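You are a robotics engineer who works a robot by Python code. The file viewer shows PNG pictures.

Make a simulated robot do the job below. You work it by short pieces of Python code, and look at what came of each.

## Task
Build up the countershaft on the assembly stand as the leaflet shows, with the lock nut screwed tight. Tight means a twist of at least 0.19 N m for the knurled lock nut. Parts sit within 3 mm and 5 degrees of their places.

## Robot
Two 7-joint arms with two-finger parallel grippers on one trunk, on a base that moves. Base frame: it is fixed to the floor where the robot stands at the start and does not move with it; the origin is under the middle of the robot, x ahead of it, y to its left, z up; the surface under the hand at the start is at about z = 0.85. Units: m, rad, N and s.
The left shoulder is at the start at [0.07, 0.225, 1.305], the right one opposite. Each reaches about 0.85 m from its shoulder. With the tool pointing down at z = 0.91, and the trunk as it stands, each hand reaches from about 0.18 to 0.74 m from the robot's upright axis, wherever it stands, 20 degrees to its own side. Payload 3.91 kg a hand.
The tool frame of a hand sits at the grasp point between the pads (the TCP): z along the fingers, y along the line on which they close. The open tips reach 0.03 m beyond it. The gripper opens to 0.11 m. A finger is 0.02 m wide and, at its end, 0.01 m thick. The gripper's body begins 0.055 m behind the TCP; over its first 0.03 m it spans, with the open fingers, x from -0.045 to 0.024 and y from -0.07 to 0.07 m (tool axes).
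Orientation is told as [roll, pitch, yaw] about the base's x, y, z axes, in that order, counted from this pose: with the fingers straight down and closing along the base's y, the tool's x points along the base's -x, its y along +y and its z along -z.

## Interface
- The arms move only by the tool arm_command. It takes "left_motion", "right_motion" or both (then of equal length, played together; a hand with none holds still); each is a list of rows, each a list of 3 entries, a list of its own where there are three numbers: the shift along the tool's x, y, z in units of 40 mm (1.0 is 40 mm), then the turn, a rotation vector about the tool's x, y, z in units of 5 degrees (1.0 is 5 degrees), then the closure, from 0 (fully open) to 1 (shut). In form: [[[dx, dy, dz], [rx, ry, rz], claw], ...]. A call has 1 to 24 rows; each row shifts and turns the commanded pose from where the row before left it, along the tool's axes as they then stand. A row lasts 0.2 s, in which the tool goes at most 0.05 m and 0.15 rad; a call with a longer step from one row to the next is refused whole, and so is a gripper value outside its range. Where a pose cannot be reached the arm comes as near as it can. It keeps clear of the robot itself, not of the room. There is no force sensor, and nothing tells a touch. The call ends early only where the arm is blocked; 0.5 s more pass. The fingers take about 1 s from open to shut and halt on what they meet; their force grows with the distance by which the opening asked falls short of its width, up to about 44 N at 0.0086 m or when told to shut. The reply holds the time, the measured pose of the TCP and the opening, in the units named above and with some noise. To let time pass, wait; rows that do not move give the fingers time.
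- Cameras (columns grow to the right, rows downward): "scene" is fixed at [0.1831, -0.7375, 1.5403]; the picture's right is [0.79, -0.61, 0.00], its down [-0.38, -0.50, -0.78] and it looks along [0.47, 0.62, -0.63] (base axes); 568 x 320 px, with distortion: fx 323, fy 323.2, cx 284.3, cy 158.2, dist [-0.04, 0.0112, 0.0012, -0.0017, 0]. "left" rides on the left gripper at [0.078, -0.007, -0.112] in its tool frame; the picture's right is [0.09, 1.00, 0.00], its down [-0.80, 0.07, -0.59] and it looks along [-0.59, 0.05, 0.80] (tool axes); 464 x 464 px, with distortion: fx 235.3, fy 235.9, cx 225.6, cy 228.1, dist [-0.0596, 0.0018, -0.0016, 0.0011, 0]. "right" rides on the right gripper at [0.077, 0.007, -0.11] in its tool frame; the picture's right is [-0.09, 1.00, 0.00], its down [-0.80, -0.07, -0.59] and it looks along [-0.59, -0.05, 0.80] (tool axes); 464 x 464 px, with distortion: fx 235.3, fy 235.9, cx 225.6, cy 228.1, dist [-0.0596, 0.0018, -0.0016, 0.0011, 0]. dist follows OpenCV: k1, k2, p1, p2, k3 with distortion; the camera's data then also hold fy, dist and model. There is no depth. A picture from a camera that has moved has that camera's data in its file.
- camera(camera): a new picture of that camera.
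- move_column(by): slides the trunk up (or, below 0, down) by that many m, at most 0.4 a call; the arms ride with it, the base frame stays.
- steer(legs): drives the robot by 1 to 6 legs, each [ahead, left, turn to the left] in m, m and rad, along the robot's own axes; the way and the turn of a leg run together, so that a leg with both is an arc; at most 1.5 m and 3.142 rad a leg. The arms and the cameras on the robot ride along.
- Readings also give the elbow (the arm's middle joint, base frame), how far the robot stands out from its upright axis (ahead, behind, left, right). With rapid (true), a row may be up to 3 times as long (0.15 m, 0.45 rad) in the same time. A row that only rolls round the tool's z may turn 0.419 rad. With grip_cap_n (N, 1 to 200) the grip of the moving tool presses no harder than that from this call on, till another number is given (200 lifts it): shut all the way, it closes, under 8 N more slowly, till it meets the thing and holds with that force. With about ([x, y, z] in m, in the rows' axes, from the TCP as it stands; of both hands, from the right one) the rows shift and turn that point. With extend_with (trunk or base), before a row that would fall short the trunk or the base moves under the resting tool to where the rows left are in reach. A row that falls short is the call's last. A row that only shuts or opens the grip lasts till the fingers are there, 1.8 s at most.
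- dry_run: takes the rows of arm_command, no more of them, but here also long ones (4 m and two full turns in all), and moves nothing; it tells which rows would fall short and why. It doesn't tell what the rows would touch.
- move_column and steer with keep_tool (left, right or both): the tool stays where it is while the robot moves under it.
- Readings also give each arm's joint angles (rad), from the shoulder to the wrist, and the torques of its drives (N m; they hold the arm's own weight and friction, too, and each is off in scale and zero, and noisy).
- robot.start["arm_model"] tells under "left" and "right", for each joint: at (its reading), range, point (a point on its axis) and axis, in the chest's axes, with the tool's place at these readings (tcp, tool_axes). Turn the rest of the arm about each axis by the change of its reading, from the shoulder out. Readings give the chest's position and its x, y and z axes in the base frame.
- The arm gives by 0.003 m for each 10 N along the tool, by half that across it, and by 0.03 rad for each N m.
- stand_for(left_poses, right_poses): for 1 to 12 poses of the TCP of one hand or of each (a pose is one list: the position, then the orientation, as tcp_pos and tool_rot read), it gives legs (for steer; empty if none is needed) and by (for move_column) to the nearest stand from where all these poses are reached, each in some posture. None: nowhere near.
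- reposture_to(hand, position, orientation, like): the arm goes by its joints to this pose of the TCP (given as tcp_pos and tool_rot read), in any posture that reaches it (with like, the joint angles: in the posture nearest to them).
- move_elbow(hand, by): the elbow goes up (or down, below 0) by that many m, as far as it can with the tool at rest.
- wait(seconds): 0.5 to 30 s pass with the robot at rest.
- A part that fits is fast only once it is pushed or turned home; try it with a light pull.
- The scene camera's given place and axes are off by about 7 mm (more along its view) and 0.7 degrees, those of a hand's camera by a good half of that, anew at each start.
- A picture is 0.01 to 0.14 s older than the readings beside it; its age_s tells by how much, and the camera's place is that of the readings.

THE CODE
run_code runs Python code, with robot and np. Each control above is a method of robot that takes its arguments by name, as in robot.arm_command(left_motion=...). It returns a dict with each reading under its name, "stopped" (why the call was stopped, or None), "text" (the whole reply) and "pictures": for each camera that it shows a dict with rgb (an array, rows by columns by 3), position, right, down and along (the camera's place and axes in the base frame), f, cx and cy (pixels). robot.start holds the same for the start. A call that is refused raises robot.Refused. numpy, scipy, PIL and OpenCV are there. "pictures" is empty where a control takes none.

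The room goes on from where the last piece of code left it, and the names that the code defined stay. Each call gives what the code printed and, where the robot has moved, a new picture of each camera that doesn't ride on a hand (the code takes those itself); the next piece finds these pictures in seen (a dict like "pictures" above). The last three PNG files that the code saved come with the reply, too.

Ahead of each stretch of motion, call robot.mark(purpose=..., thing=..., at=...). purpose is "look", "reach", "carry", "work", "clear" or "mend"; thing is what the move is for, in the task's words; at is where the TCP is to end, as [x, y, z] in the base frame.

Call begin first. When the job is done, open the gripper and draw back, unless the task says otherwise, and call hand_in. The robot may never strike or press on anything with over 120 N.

Request:
begin()

```text
The code runs in /workdir/runs/start0.
time_s: 0.0
left_tcp_pos: [0.5503, 0.284, 1.1395]
left_tool_rot: [0.0, -0.002, 0.0]
left_finger_gap: 0.1099
left_joint angles: [2.114, 0.702, -2.107, 1.431, -1.463, 0.422, 2.215]
left_joint torques: [16.39, -4.04, 10.56, -4.12, -0.12, 0.22, 0.28]
left_elbow: [0.2813, 0.4045, 1.4187]
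right_tcp_pos: [0.4844, -0.1681, 1.1628]
right_tool_rot: [0.001, 0.002, 0.0]
right_finger_gap: 0.11
right_joint angles: [2.164, 0.628, -1.958, 1.766, -1.463, 0.456, 2.641]
right_joint torques: [16.28, -1.4, 6.67, -3.56, 0.03, 0.01, -0.06]
right_elbow: [0.2822, -0.3872, 1.4428]
trunk travel left (down, up): [-0.8, 0.14]
robot x, y, heading: [-0.0015, 0.0005, 0.0]
stands out: [0.603, 0.265, 0.485, 0.461]
chest position: [0.0058, 0.0008, 1.3047]
chest axes: [[1.0, 0.0, -0.0046], [0.0, 1.0, -0.0004], [0.0046, 0.0004, 1.0]]
at 0 s; pictures: scene
```

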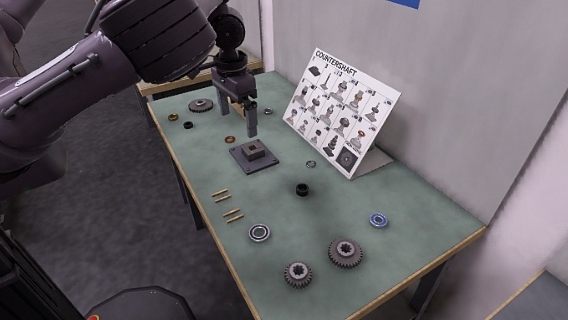

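```python
from PIL import Image
import cv2, json
print(robot.start.keys())
P={}
for c in ['scene','left','right']:
    r=robot.camera(camera=c)
    p=r['pictures'][c]; P[c]=p
    print(c,{k:v for k,v in p.items() if k!='rgb'})
    im=Image.fromarray(p['rgb']); s=3 if c=='scene' else 2
    im.resize((im.width*s,im.height*s),Image.LANCZOS).save(c+'.png')
print(robot.start['arm_model'])
print(r)
```

```text
dict_keys(['stopped', 'text', 'time_s', 'left_tcp_pos', 'left_tool_rot', 'left_finger_gap', 'left_joint angles', 'left_joint torques', 'left_elbow', 'right_tcp_pos', 'right_tool_rot', 'right_finger_gap', 'right_joint angles', 'right_joint torques', 'right_elbow', 'trunk travel left (down, up)', 'robot x, y, heading', 'stands out', 'chest position', 'chest axes', 'pictures', 'arm_model'])
scene {'position': array([ 0.1831, -0.7375,  1.5403]), 'right': array([ 0.7948, -0.6069,  0.    ]), 'down': array([-0.3834, -0.5021, -0.7752]), 'along': array([ 0.4705,  0.6161, -0.6318]), 'f': 323.0, 'cx': 284.3, 'cy': 158.2, 'fy': 323.2, 'dist': array([-0.04  ,  0.0112,  0.0012, -0.0017,  0.    ]), 'model': 'radial', 'age_s': 0.116}
left {'position': array([0.4717, 0.2776, 1.2502]), 'right': array([-8.790e-02,  9.961e-01, -1.000e-04]), 'down': array([0.8014, 0.0708, 0.5939]), 'along': array([ 0.5916,  0.0522, -0.8046]), 'f': 235.3, 'cx': 225.6, 'cy': 228.1, 'fy': 235.9, 'dist': array([-0.0596,  0.0018, -0.0016,  0.0011,  0.    ]), 'model': 'radial', 'age_s': 0.048}
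right {'position': array([ 0.4055, -0.1634,  1.2704]), 'right': array([ 8.800e-02,  9.962e-01, -3.000e-04]), 'down': array([ 0.8007, -0.0706,  0.5949]), 'along': array([ 0.5925, -0.0526, -0.8039]), 'f': 235.3, 'cx': 225.6, 'cy': 228.1, 'fy': 235.9, 'dist': array([-0.0596,  0.0018, -0.0016,  0.0011,  0.    ]), 'model': 'radial', 'age_s': 0.041}
{'left': {'at': [2.11307, 0.7011, -2.10696, 1.43187, -1.46259, 0.42185, 2.2143], 'range': [[-1.15192, 2.96706], [-0.40143, 2.56563], [-2.56563, 2.56563], [0.03491, 2.51327], [-1.46608, 1.46608], [-2.00713, 2.00713], [-3.00197, 3.00197]], 'point': [[0.064, 0.1545, 0.0006], [0.064, 0.2245, 0.0006], [0.1228, 0.2825, 0.0364], [0.2746, 0.4048, 0.1169], [0.52, 0.2595, 0.099], [0.539, 0.2841, 0.0308], [0.5394, 0.2841, -0.0242]], 'axis': [[0.0, -1.0, -0.0004], [-0.52, -0.0003, 0.8542], [-0.6527, -0.6449, -0.3976], [0.1655, 0.3907, -0.9055], [-0.544, -0.7297, -0.4143], [-0.7999, 0.6001, -0.0065], [-0.0084, -0.0003, 1.0]], 'slides': [False, False, False, False, False, False, False], 'tcp': [0.5405, 0.2842, -0.1592], 'tool_axes': [[-1.0, 0.0002, -0.0084], [0.0002, 1.0, 0.0004], [0.0084, 0.0003, -1.0]]}, 'right': {'at': [2.16438, 0.62832, -1.95774, 1.76592, -1.46224, 0.45501, 2.64103], 'range': [[-1.15192, 2.96706], [-0.40143, 2.56563], [-2.56563, 2.56563], [0.03491, 2.51327], [-1.46608, 1.46608], [-2.00713, 2.00713], [-3.00197, 3.00197]], 'point': [[0.064, -0.1555, 0.0004], [0.064, -0.2255, 0.0004], [0.1242, -0.2784, 0.0414], [0.2779, -0.3869, 0.1369], [0.4418, -0.1536, 0.1192], [0.4712, -0.1694, 0.0521], [0.4717, -0.1694, -0.0029]], 'axis': [[0.0, -1.0, -0.0004], [0.5631, 0.0003, -0.8264], [0.6685, -0.588, 0.4553], [-0.3381, 0.305, 0.8903], [0.7843, -0.4316, 0.4457], [0.4805, 0.877, 0.0038], [0.0079, 0.0, -1.0]], 'slides': [False, False, False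, False, False, False, False], 'tcp': [0.4727, -0.1694, -0.1379], 'tool_axes': [[-1.0, 0.0007, -0.0079], [0.0007, 1.0, 0.0], [0.0079, 0.0, -1.0]]}}
{'stopped': None, 'text': 'taken', 'taken': '', 'pictures': {'right': {'position': array([ 0.4055, -0.1634,  1.2704]), 'right': array([ 8.800e-02,  9.962e-01, -3.000e-04]), 'down': array([ 0.8007, -0.0706,  0.5949]), 'along': array([ 0.5925, -0.0526, -0.8039]), 'f': 235.3, 'cx': 225.6, 'cy': 228.1, 'fy': 235.9, 'dist': array([-0.0596,  0.0018, -0.0016,  0.0011,  0.    ]), 'model': 'radial', 'age_s': 0.041, 'rgb': array([[[ 67,  59,  64],
        [ 67,  59,  63],
        [ 67,  58,  63],
        ...,
        [ 81,  72,  77],
        [ 80,  71,  76],
        [ 80,  70,  75]],

       [[ 66,  58,  63],
        [ 67,  59,  63],
        [ 67,  58,  63],
        ...,
        [ 81,  72,  77],
        [ 80,  71,  76],
        [ 80,  69,  75]],

       [[ 67,  58,  63],
        [ 66,  58,  62],
        [ 66,  58,  62],
        ...,
        [ 81,  72,  77],
        [ 79,  71,  76],
        [ 78,  68,  74]],

       ...,

       [[205, 180, 190],
        [203, 179, 189],
        [200, 177, 186],
        ...,
        [178, 160, 165],
        [177, 159, 165],
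        [177, 159, 164]],

       [[206, 181, 191],
        [202, 178, 187],
        [199, 175, 185],
        ...,
        [177, 160, 164],
        [176, 159, 164],
        [176, 159, 163]],

       [[206, 180, 190],
        [202, 177, 187],
        [197, 173, 183],
        ...,
        [178, 160, 165],
        [177, 160, 165],
        [176, 160, 164]]], shape=(464, 464, 3), dtype=uint8)}}}
at 0 s; pictures: scene.png, left.png, right.png
```

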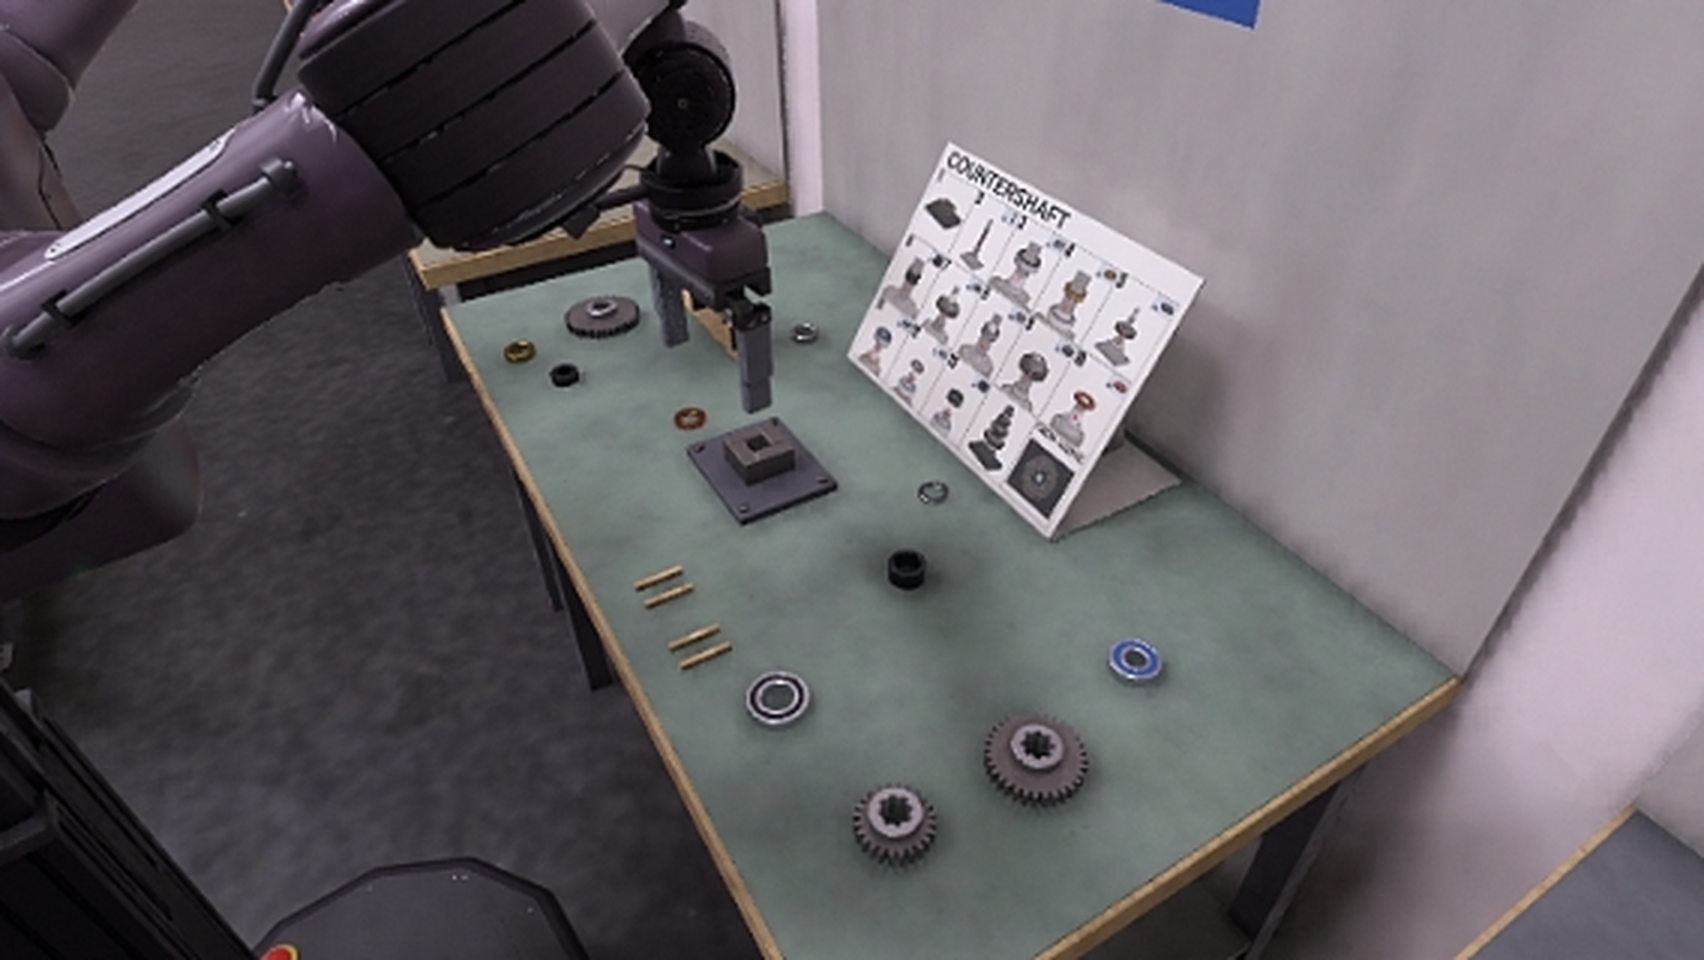

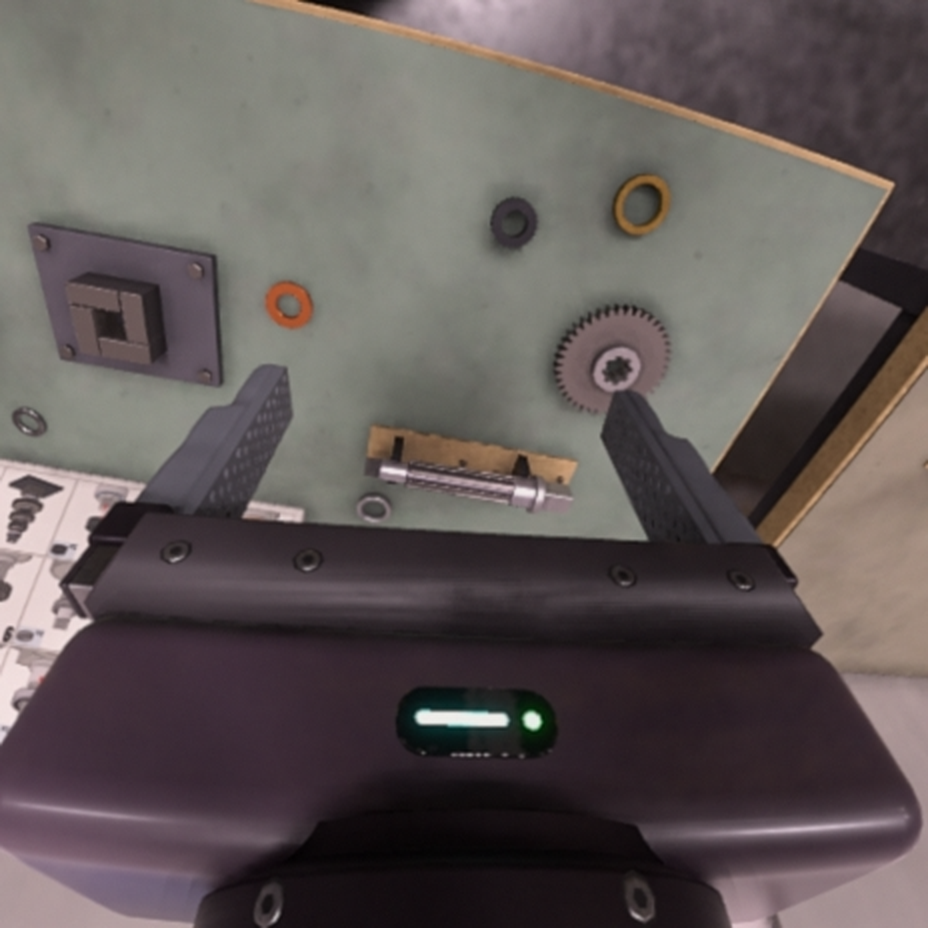

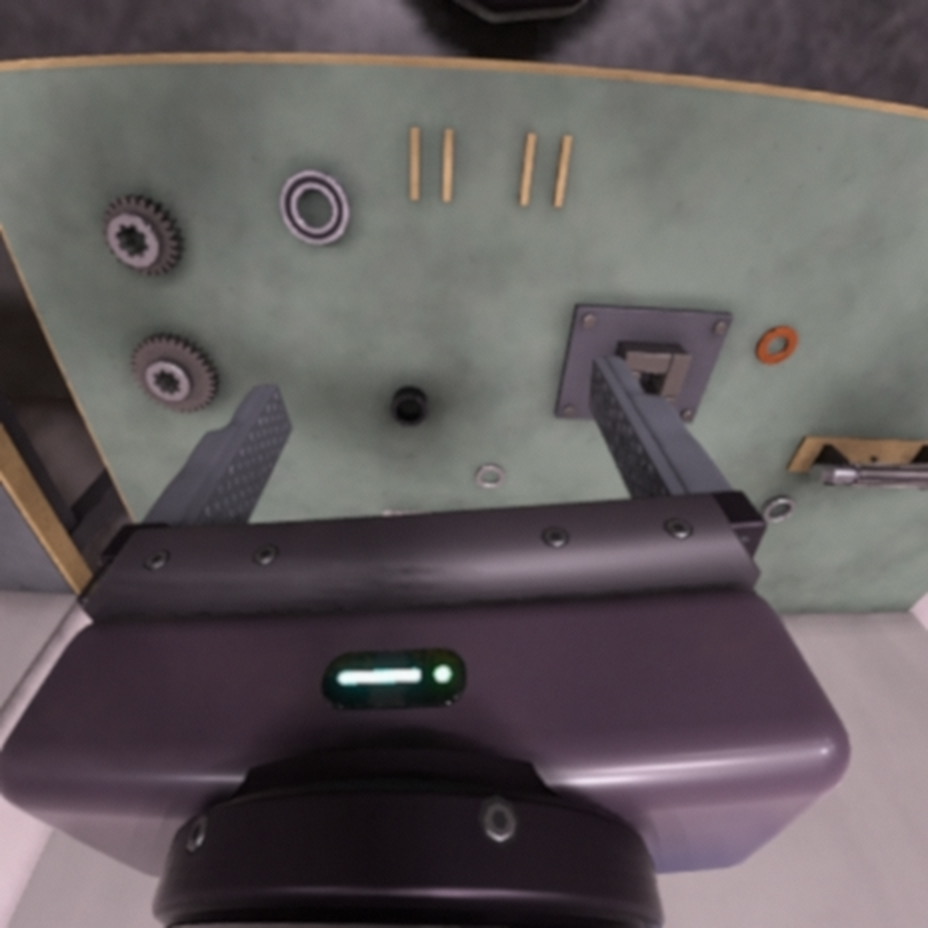

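```python
def grab(c,n=1):
    ims=[]
    for i in range(n):
        p=robot.camera(camera=c)['pictures'][c]; ims.append(p['rgb'].astype(np.float32))
    p=dict(p); p['rgb']=np.mean(ims,0)
    return p
S0=grab('scene',12); L0=grab('left',6); R0=grab('right',6)
def up(a,s): 
    return cv2.resize(np.clip(a,0,255).astype(np.uint8),None,fx=s,fy=s,interpolation=cv2.INTER_CUBIC)
def save(a,n): Image.fromarray(np.clip(a,0,255).astype(np.uint8)).save(n)
src=np.float32([[948,142],[1204,279],[1050,539],[846,355]])/3-0.33
dst=np.float32([[20,20],[1420,20],[1420,1120],[20,1120]])
H=cv2.getPerspectiveTransform(src,dst)
save(cv2.warpPerspective(S0['rgb'],H,(1440,1140),flags=cv2.INTER_CUBIC),'leaf.png')
```

```text
at 0 s; pictures: leaf.png
```

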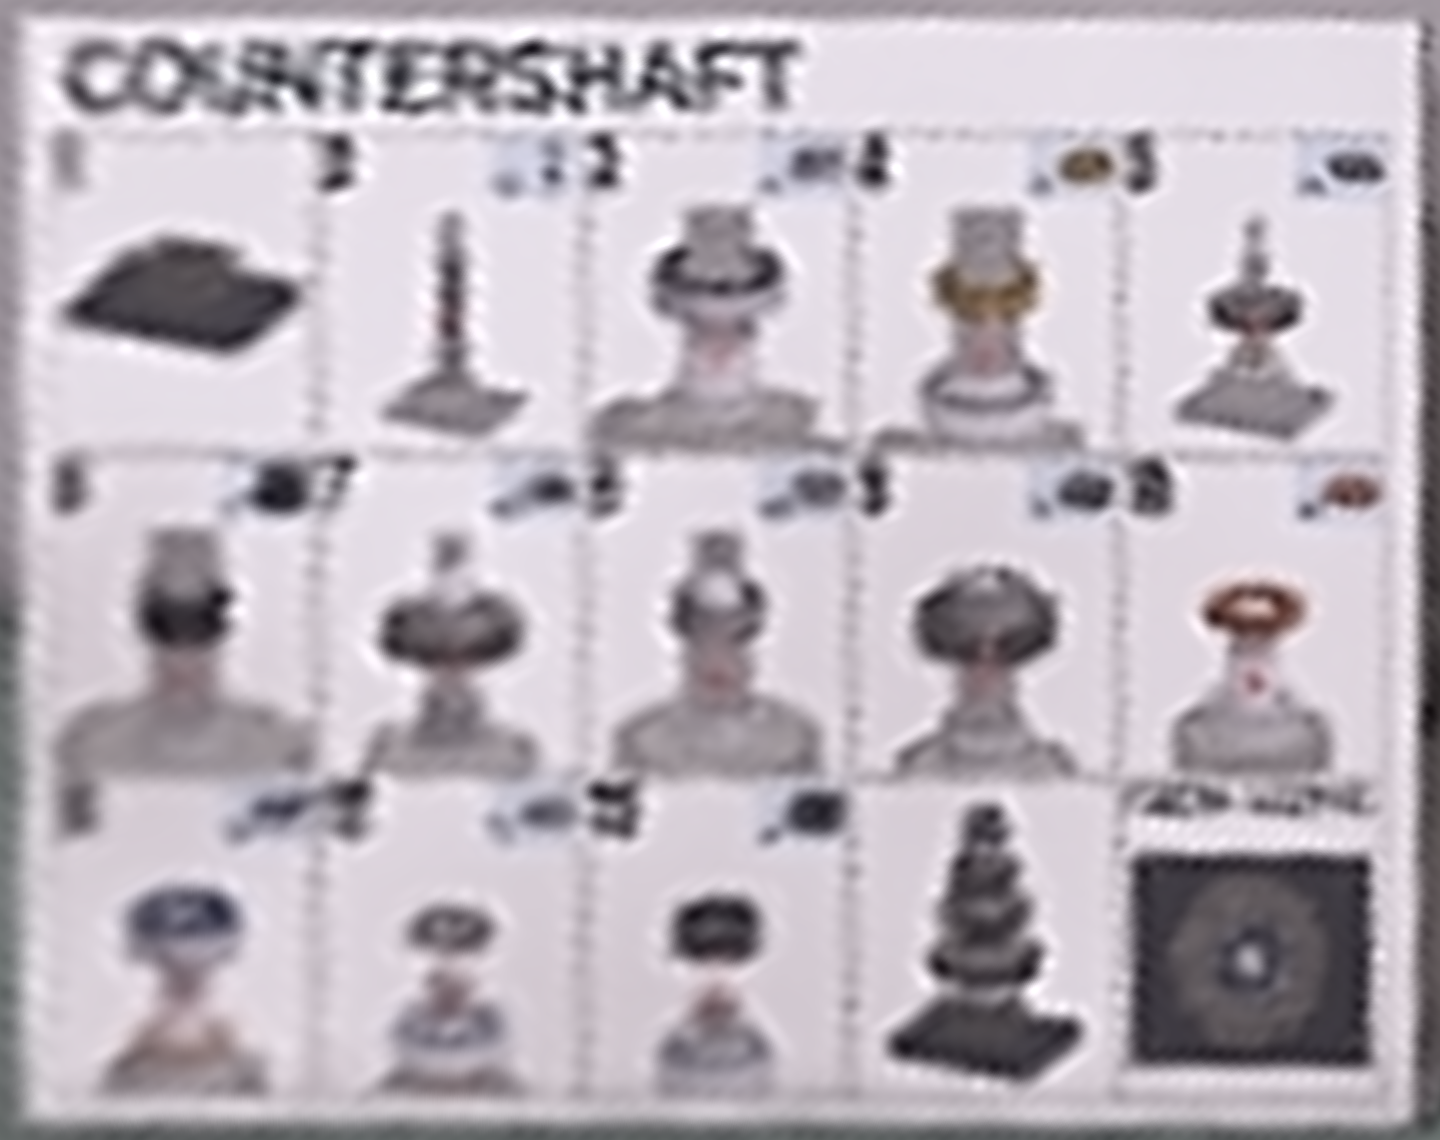

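```python
from scipy.spatial.transform import Rotation as Rot
np.set_printoptions(precision=4,suppress=True,linewidth=160)
def K(p): return np.array([[p['f'],0,p['cx']],[0,p['fy'],p['cy']],[0,0,1.]])
def camR(p):
    M=np.array([p['right'],p['down'],p['along']]).T
    u,s,vt=np.linalg.svd(M); return u@vt
def ray(p,uv):
    n=cv2.undistortPointsIter(np.array([[uv]],float),K(p),np.array(p['dist'],float),None,None,(3,50,1e-9))[0,0]
    d=camR(p)@np.array([n[0],n[1],1]); return d/np.linalg.norm(d)
def onz(p,uv,z):
    d=ray(p,uv); o=np.array(p['position']); return o+d*(z-o[2])/d[2]
def proj(p,X):
    X=np.atleast_2d(X); Xc=(X-np.array(p['position']))@camR(p)
    uv,_=cv2.projectPoints(Xc.astype(float),np.zeros(3),np.zeros(3),K(p),np.array(p['dist'],float)); return uv[:,0]
def tri(obs):
    A=np.zeros((3,3));b=np.zeros(3)
    for p,uv in obs:
        d=ray(p,uv);M=np.eye(3)-np.outer(d,d);A+=M;b+=M@np.array(p['position'])
    X=np.linalg.solve(A,b)
    return X,[np.round(proj(p,X)[0]-np.array(uv),1) for p,uv in obs]
def ortho(p,x0,x1,y0,y1,z,res=0.0005):
    # top view: picture up = +x, picture left = +y
    xs=np.arange(x1,x0,-res); ys=np.arange(y1,y0,-res)
    X,Y=np.meshgrid(xs,ys,indexing='ij')
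    uv=proj(p,np.c_[X.ravel(),Y.ravel(),np.full(X.size,z)]).reshape(X.shape+(2,)).astype(np.float32)
    return cv2.remap(p['rgb'].astype(np.float32),uv[...,0],uv[...,1],cv2.INTER_CUBIC)
def crop(p,u,v,h,s=6):
    M=np.float32([[s,0,-(u-h)*s],[0,s,-(v-h)*s]])
    return cv2.warpAffine(p['rgb'].astype(np.float32),M,(2*h*s,2*h*s),flags=cv2.INTER_CUBIC)
f=lambda a,s:(np.array(a)+.5)/s-.5
print('copper',tri([(L0,f((289,304),2)),(R0,f((777,345),2)),(S0,f((689,418),3))]))
print('ring near shaft',tri([(L0,f((374,508),2)),(R0,f((777,508),2)),(S0,f((804,332),3))]))
print('ring near stand',tri([(L0,f((29,421),2)),(R0,f((489,475),2)),(S0,f((933,491),3))]))
print('bolt',tri([(L0,f((41,243),2)),(R0,f((589,320),2)),(S0,f((744,508),3))]))
print('bolt2',tri([(L0,f((197,270),2)),(R0,f((721,327),2)),(S0,f((699,449),3))]))
print('bolt3',tri([(L0,f((67,352),2)),(R0,f((568,410),2)),(S0,f((822,481),3))]))
for n,a,b in [('bearing',(314,207),(778,697)),('smallgear',(132,241),(896,808)),('midgear',(167,381),(1037,744)),('blk',(408,406),(907,562))]:
    print(n,tri([(R0,f(a,2)),(S0,f(b,3))]))
for n,a,b in [('brass',(643,205),(519,349)),('nut',(513,222),(565,372)),('biggear',(617,369),(601,305))]:
    print(n,tri([(L0,f(a,2)),(S0,f(b,3))]))
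print('blue',onz(S0,f((1136,660),3),0.86))
save(up(L0['rgb'][60:290,170:370],6),'a.png')
save(up(R0['rgb'][40:280,30:300],5),'b.png')
save(ortho(S0,0.25,1.0,-0.6,0.7,0.85,0.001),'c.png')
```

```text
copper (array([0.6129, 0.1468, 0.8442]), [array([-0.6, -2.9]), array([3.5, 0.1]), array([1.9, 0.4])])
ring near shaft (array([0.8366, 0.219 , 0.8504]), [array([-0.8, -3.3]), array([4.2, 1.4]), array([1.8, 0.4])])
ring near stand (array([ 0.7508, -0.1447,  0.8512]), [array([-1.6, -3.2]), array([2.7, 2.1]), array([1.3, 0.6])])
bolt (array([ 0.5686, -0.0493,  0.8593]), [array([-1.3, -3.9]), array([2.4, 0.5]), array([ 1.9, -0. ])])
bolt2 (array([0.5858, 0.0765, 0.854 ]), [array([-0.5, -3.2]), array([2.1, 0.1]), array([ 1.7, -0.1])])
bolt3 (array([ 0.6631, -0.062 ,  0.8589]), [array([-1.2, -4.3]), array([2.6, 0.9]), array([ 2.1, -0.3])])
bearing (array([ 0.4532, -0.2769,  0.8611]), [array([ 0.1, -0.7]), array([ 0.3, -0.1])])
smallgear (array([ 0.4598, -0.4284,  0.874 ]), [array([0. , 0.1]), array([-0.1,  0. ])])
midgear (array([ 0.5858, -0.4538,  0.8747]), [array([0. , 0.8]), array([-0.5,  0.4])])
blk (array([ 0.6361, -0.2267,  0.874 ]), [array([-0. ,  1.4]), array([-0.7,  0.6])])
brass (array([0.5092, 0.4326, 0.8448]), [array([ 1.6, -3. ]), array([ 1.2, -0.2])])
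nut (array([0.5314, 0.3319, 0.8512]), [array([ 0.9, -2.6]), array([ 1. , -0.3])])
biggear (array([0.6388, 0.442 , 0.8658]), [array([ 0.9, -2.7]), array([ 1. , -0.6])])
blue [ 0.7327 -0.4388  0.86  ]
at 0 s; pictures: a.png, b.png, c.png
```

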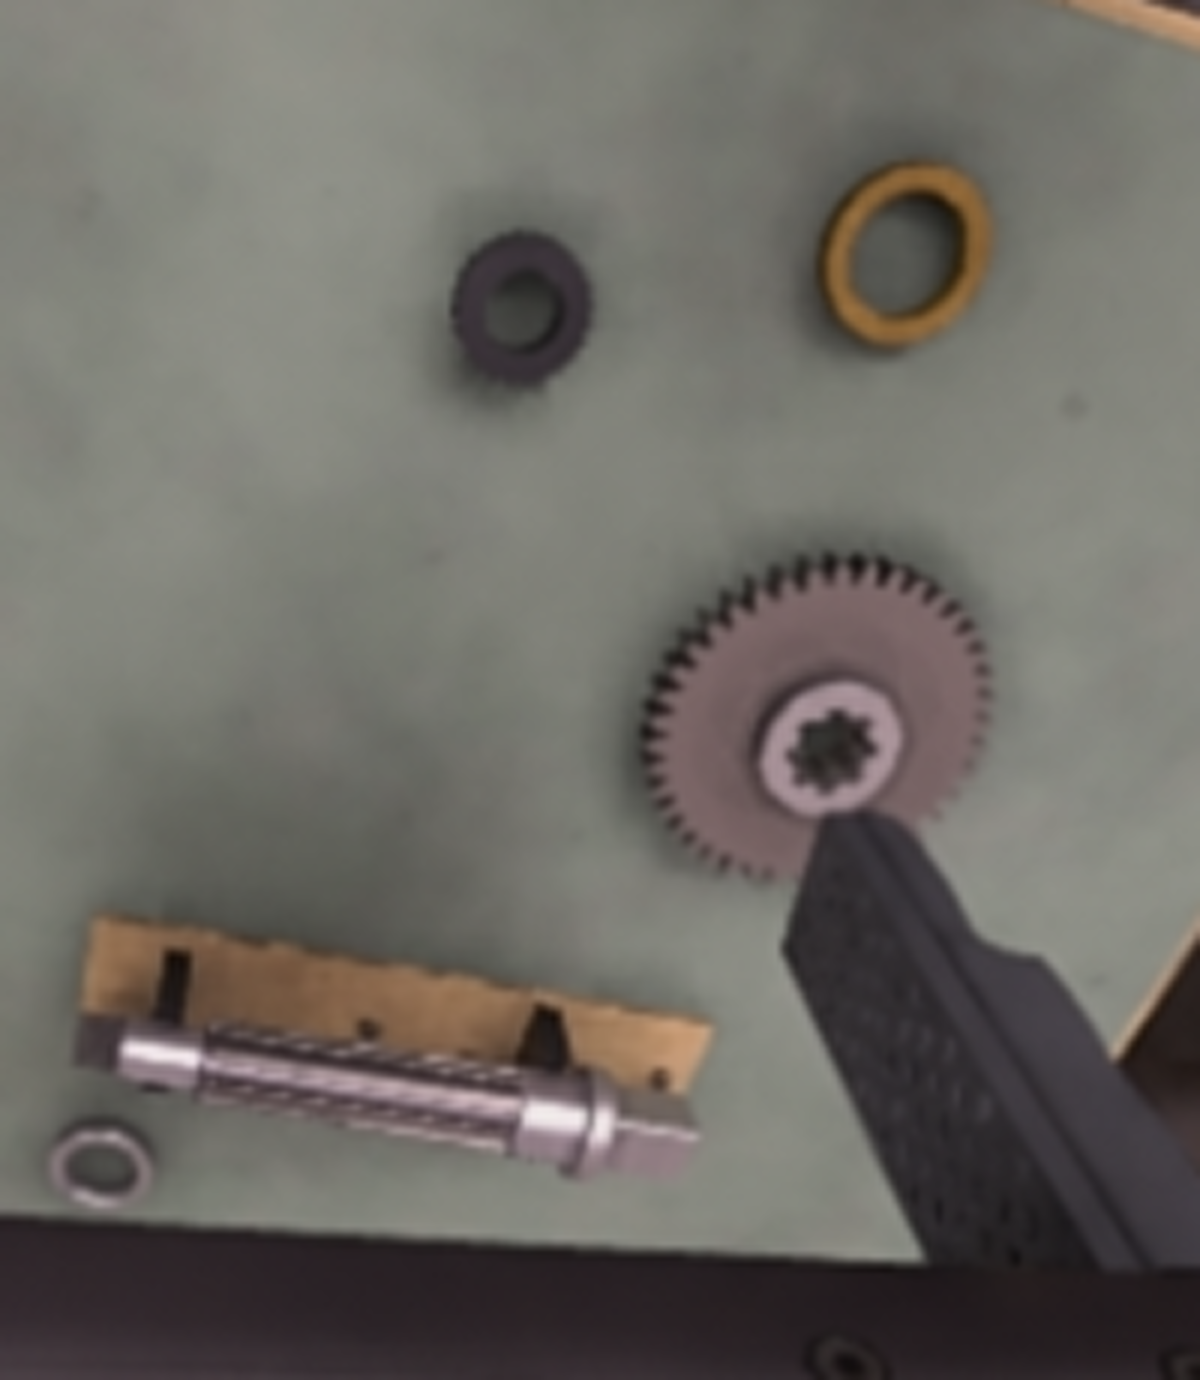

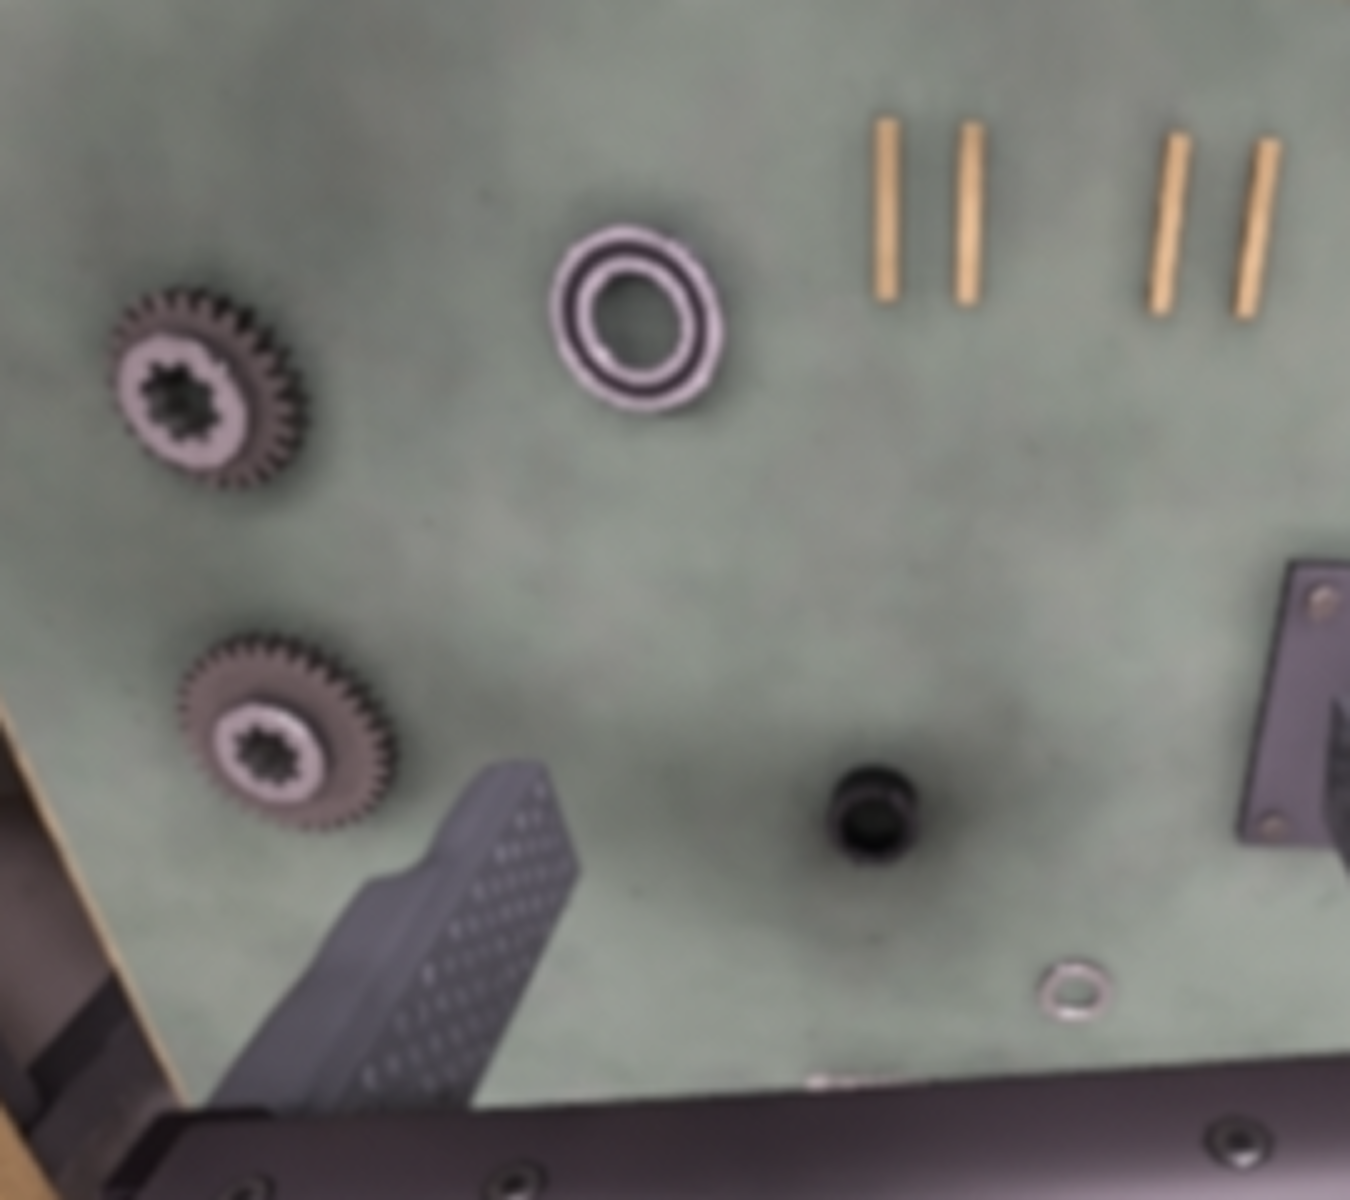

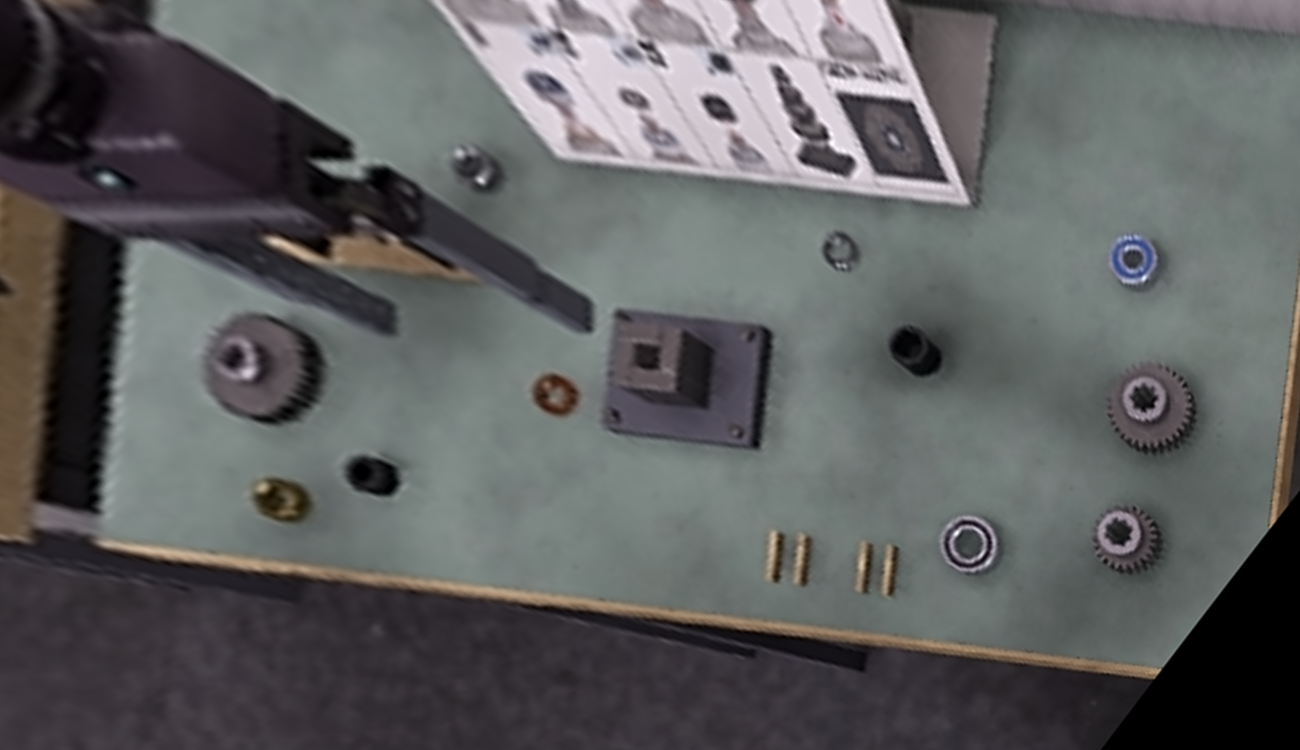

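```python
from scipy.optimize import least_squares
# leaflet
bl=onz(S0,f((846,355),3),0.852); br=onz(S0,f((1050,539),3),0.852)
e=(br-bl)/np.linalg.norm(br-bl); n=np.array([-e[1],e[0],0]); 
def res(x):
    u=n*np.sin(x[0])+np.array([0,0,np.cos(x[0])])
    return np.r_[proj(S0,bl+u*x[1])[0]-f((948,142),3),proj(S0,br+u*x[1])[0]-f((1204,279),3)]
s=least_squares(res,[.4,.3]);print(bl,br,np.linalg.norm(br-bl),n,np.degrees(s.x[0]),s.x[1],s.fun)
for z in (0.1,0.2,0.3,0.4):
    print(z,[onz(S0,f(q,3),z)[:2] for q in [(260,950),(380,872),(465,857),(530,893),(583,958)]],[onz(R0,f(q,2),z)[:2] for q in [(455,3),(490,20),(560,14),(585,0)]])
print('legs',[onz(S0,f(q,3),0)[:2] for q in [(597,689),(555,610),(455,383)]])
print('table',[onz(S0,f(q,3),0.85)[:2] for q in [(443,308),(780,955),(1458,680),(825,212)]])
g=np.clip((S0['rgb']/255)**0.5*255,0,255)
save(up(g,3),'a.png')
AM=robot.start['arm_model']
def fk(side,q,full=False):
    m=AM[side]; R=np.eye(3); t=np.zeros(3); pts=[]; axs=[]
    for i in range(7):
        a=np.array(m['axis'][i]);a=a/np.linalg.norm(a); p=np.array(m['point'][i])
        pts.append(R@p+t); axs.append(R@a)
        Ri=Rot.from_rotvec(a*(q[i]-m['at'][i])).as_matrix()
        t=t+R@(p-Ri@p); R=R@Ri
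    T=R@np.array(m['tcp'])+t; A=R@np.array(m['tool_axes']).T
    return (T,A,np.array(pts),np.array(axs)) if full else (T,A)
for s_ in ['left','right']:
    print(fk(s_,np.zeros(7),True))
save(up(np.clip((S0['rgb'][0:150,170:290]/255)**0.55*255,0,255),8),'b.png')
```

```text
[0.8412 0.1415 0.852 ] [ 0.7949 -0.2735  0.852 ] 0.41764451695295446 [ 0.9938 -0.1109  0.    ] 29.211867932844456 0.298871018437352 [-0.2556 -0.351   0.2777  0.3505]
0.1 [array([-0.1215,  0.3165]), array([0.0608, 0.3343]), array([0.1782, 0.2783]), array([0.2373, 0.1589]), array([0.2593, 0.0173])] [array([ 0.2214, -0.1423]), array([ 0.2527, -0.0783]), array([0.2535, 0.0542]), array([0.2353, 0.1007])]
0.2 [array([-0.1004,  0.2433]), array([0.0693, 0.2599]), array([0.1786, 0.2078]), array([0.2336, 0.0967]), array([ 0.254 , -0.0351])] [array([ 0.2371, -0.1441]), array([ 0.2658, -0.0856]), array([0.2665, 0.0356]), array([0.2498, 0.0781])]
0.3 [array([-0.0792,  0.1701]), array([0.0778, 0.1855]), array([0.1789, 0.1373]), array([0.2298, 0.0344]), array([ 0.2487, -0.0876])] [array([ 0.2529, -0.1459]), array([ 0.2788, -0.0928]), array([0.2795, 0.017 ]), array([0.2644, 0.0556])]
0.4 [array([-0.0581,  0.0969]), array([0.0863, 0.1111]), array([0.1792, 0.0667]), array([ 0.226 , -0.0278]), array([ 0.2434, -0.14  ])] [array([ 0.2686, -0.1477]), array([ 0.2919, -0.1001]), array([ 0.2925, -0.0016]), array([0.2789, 0.033 ])]
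legs [array([0.5182, 0.5415]), array([0.5403, 0.7915]), array([0.6768, 1.7936])]
table [array([0.4586, 0.6004]), array([ 0.3314, -0.4578]), array([ 0.9562, -0.6309]), array([1.089 , 0.5294])]
(array([ 0.0677,  0.2247, -0.8493]), array([[-1.    ,  0.0002,  0.0046],
       [ 0.0002,  1.    ,  0.0004],
       [-0.0046,  0.0005, -1.    ]]), array([[ 0.064 ,  0.1545,  0.0006],
       [ 0.064 ,  0.2245,  0.0006],
       [ 0.0644,  0.2245, -0.0894],
       [ 0.0853,  0.2245, -0.2992],
       [ 0.0665,  0.2246, -0.5844],
       [ 0.0668,  0.2246, -0.6593],
       [ 0.0671,  0.2246, -0.7143]]), array([[ 0.    , -1.    , -0.0004],
       [ 1.    ,  0.    ,  0.0046],
       [-0.0046, -0.0004,  1.    ],
       [-0.    , -1.    , -0.0004],
       [ 1.    , -0.    ,  0.0045],
       [-0.0001, -1.    , -0.0003],
       [-0.0046, -0.0004,  1.    ]]))
(array([ 0.0679, -0.2252, -0.8496]), array([[-1.    , -0.    ,  0.0046],
       [-0.    ,  1.    ,  0.0003],
       [-0.0046,  0.0003, -1.    ]]), array([[ 0.064 , -0.1555,  0.0004],
       [ 0.064 , -0.2255,  0.0004],
       [ 0.0644, -0.2254, -0.0897],
       [ 0.0854, -0.2253, -0.2996],
       [ 0.0668, -0.2252, -0.5847],
       [ 0.0671, -0.2252, -0.6596],
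       [ 0.0673, -0.2252, -0.7146]]), array([[ 0.    , -1.    , -0.0004],
       [-1.    , -0.    , -0.0045],
       [ 0.0045,  0.0003, -1.    ],
       [ 0.0001, -1.    , -0.0003],
       [-1.    , -0.0001, -0.0046],
       [ 0.0001, -1.    , -0.0003],
       [ 0.0046,  0.0003, -1.    ]]))
at 0 s; pictures: a.png, b.png
```

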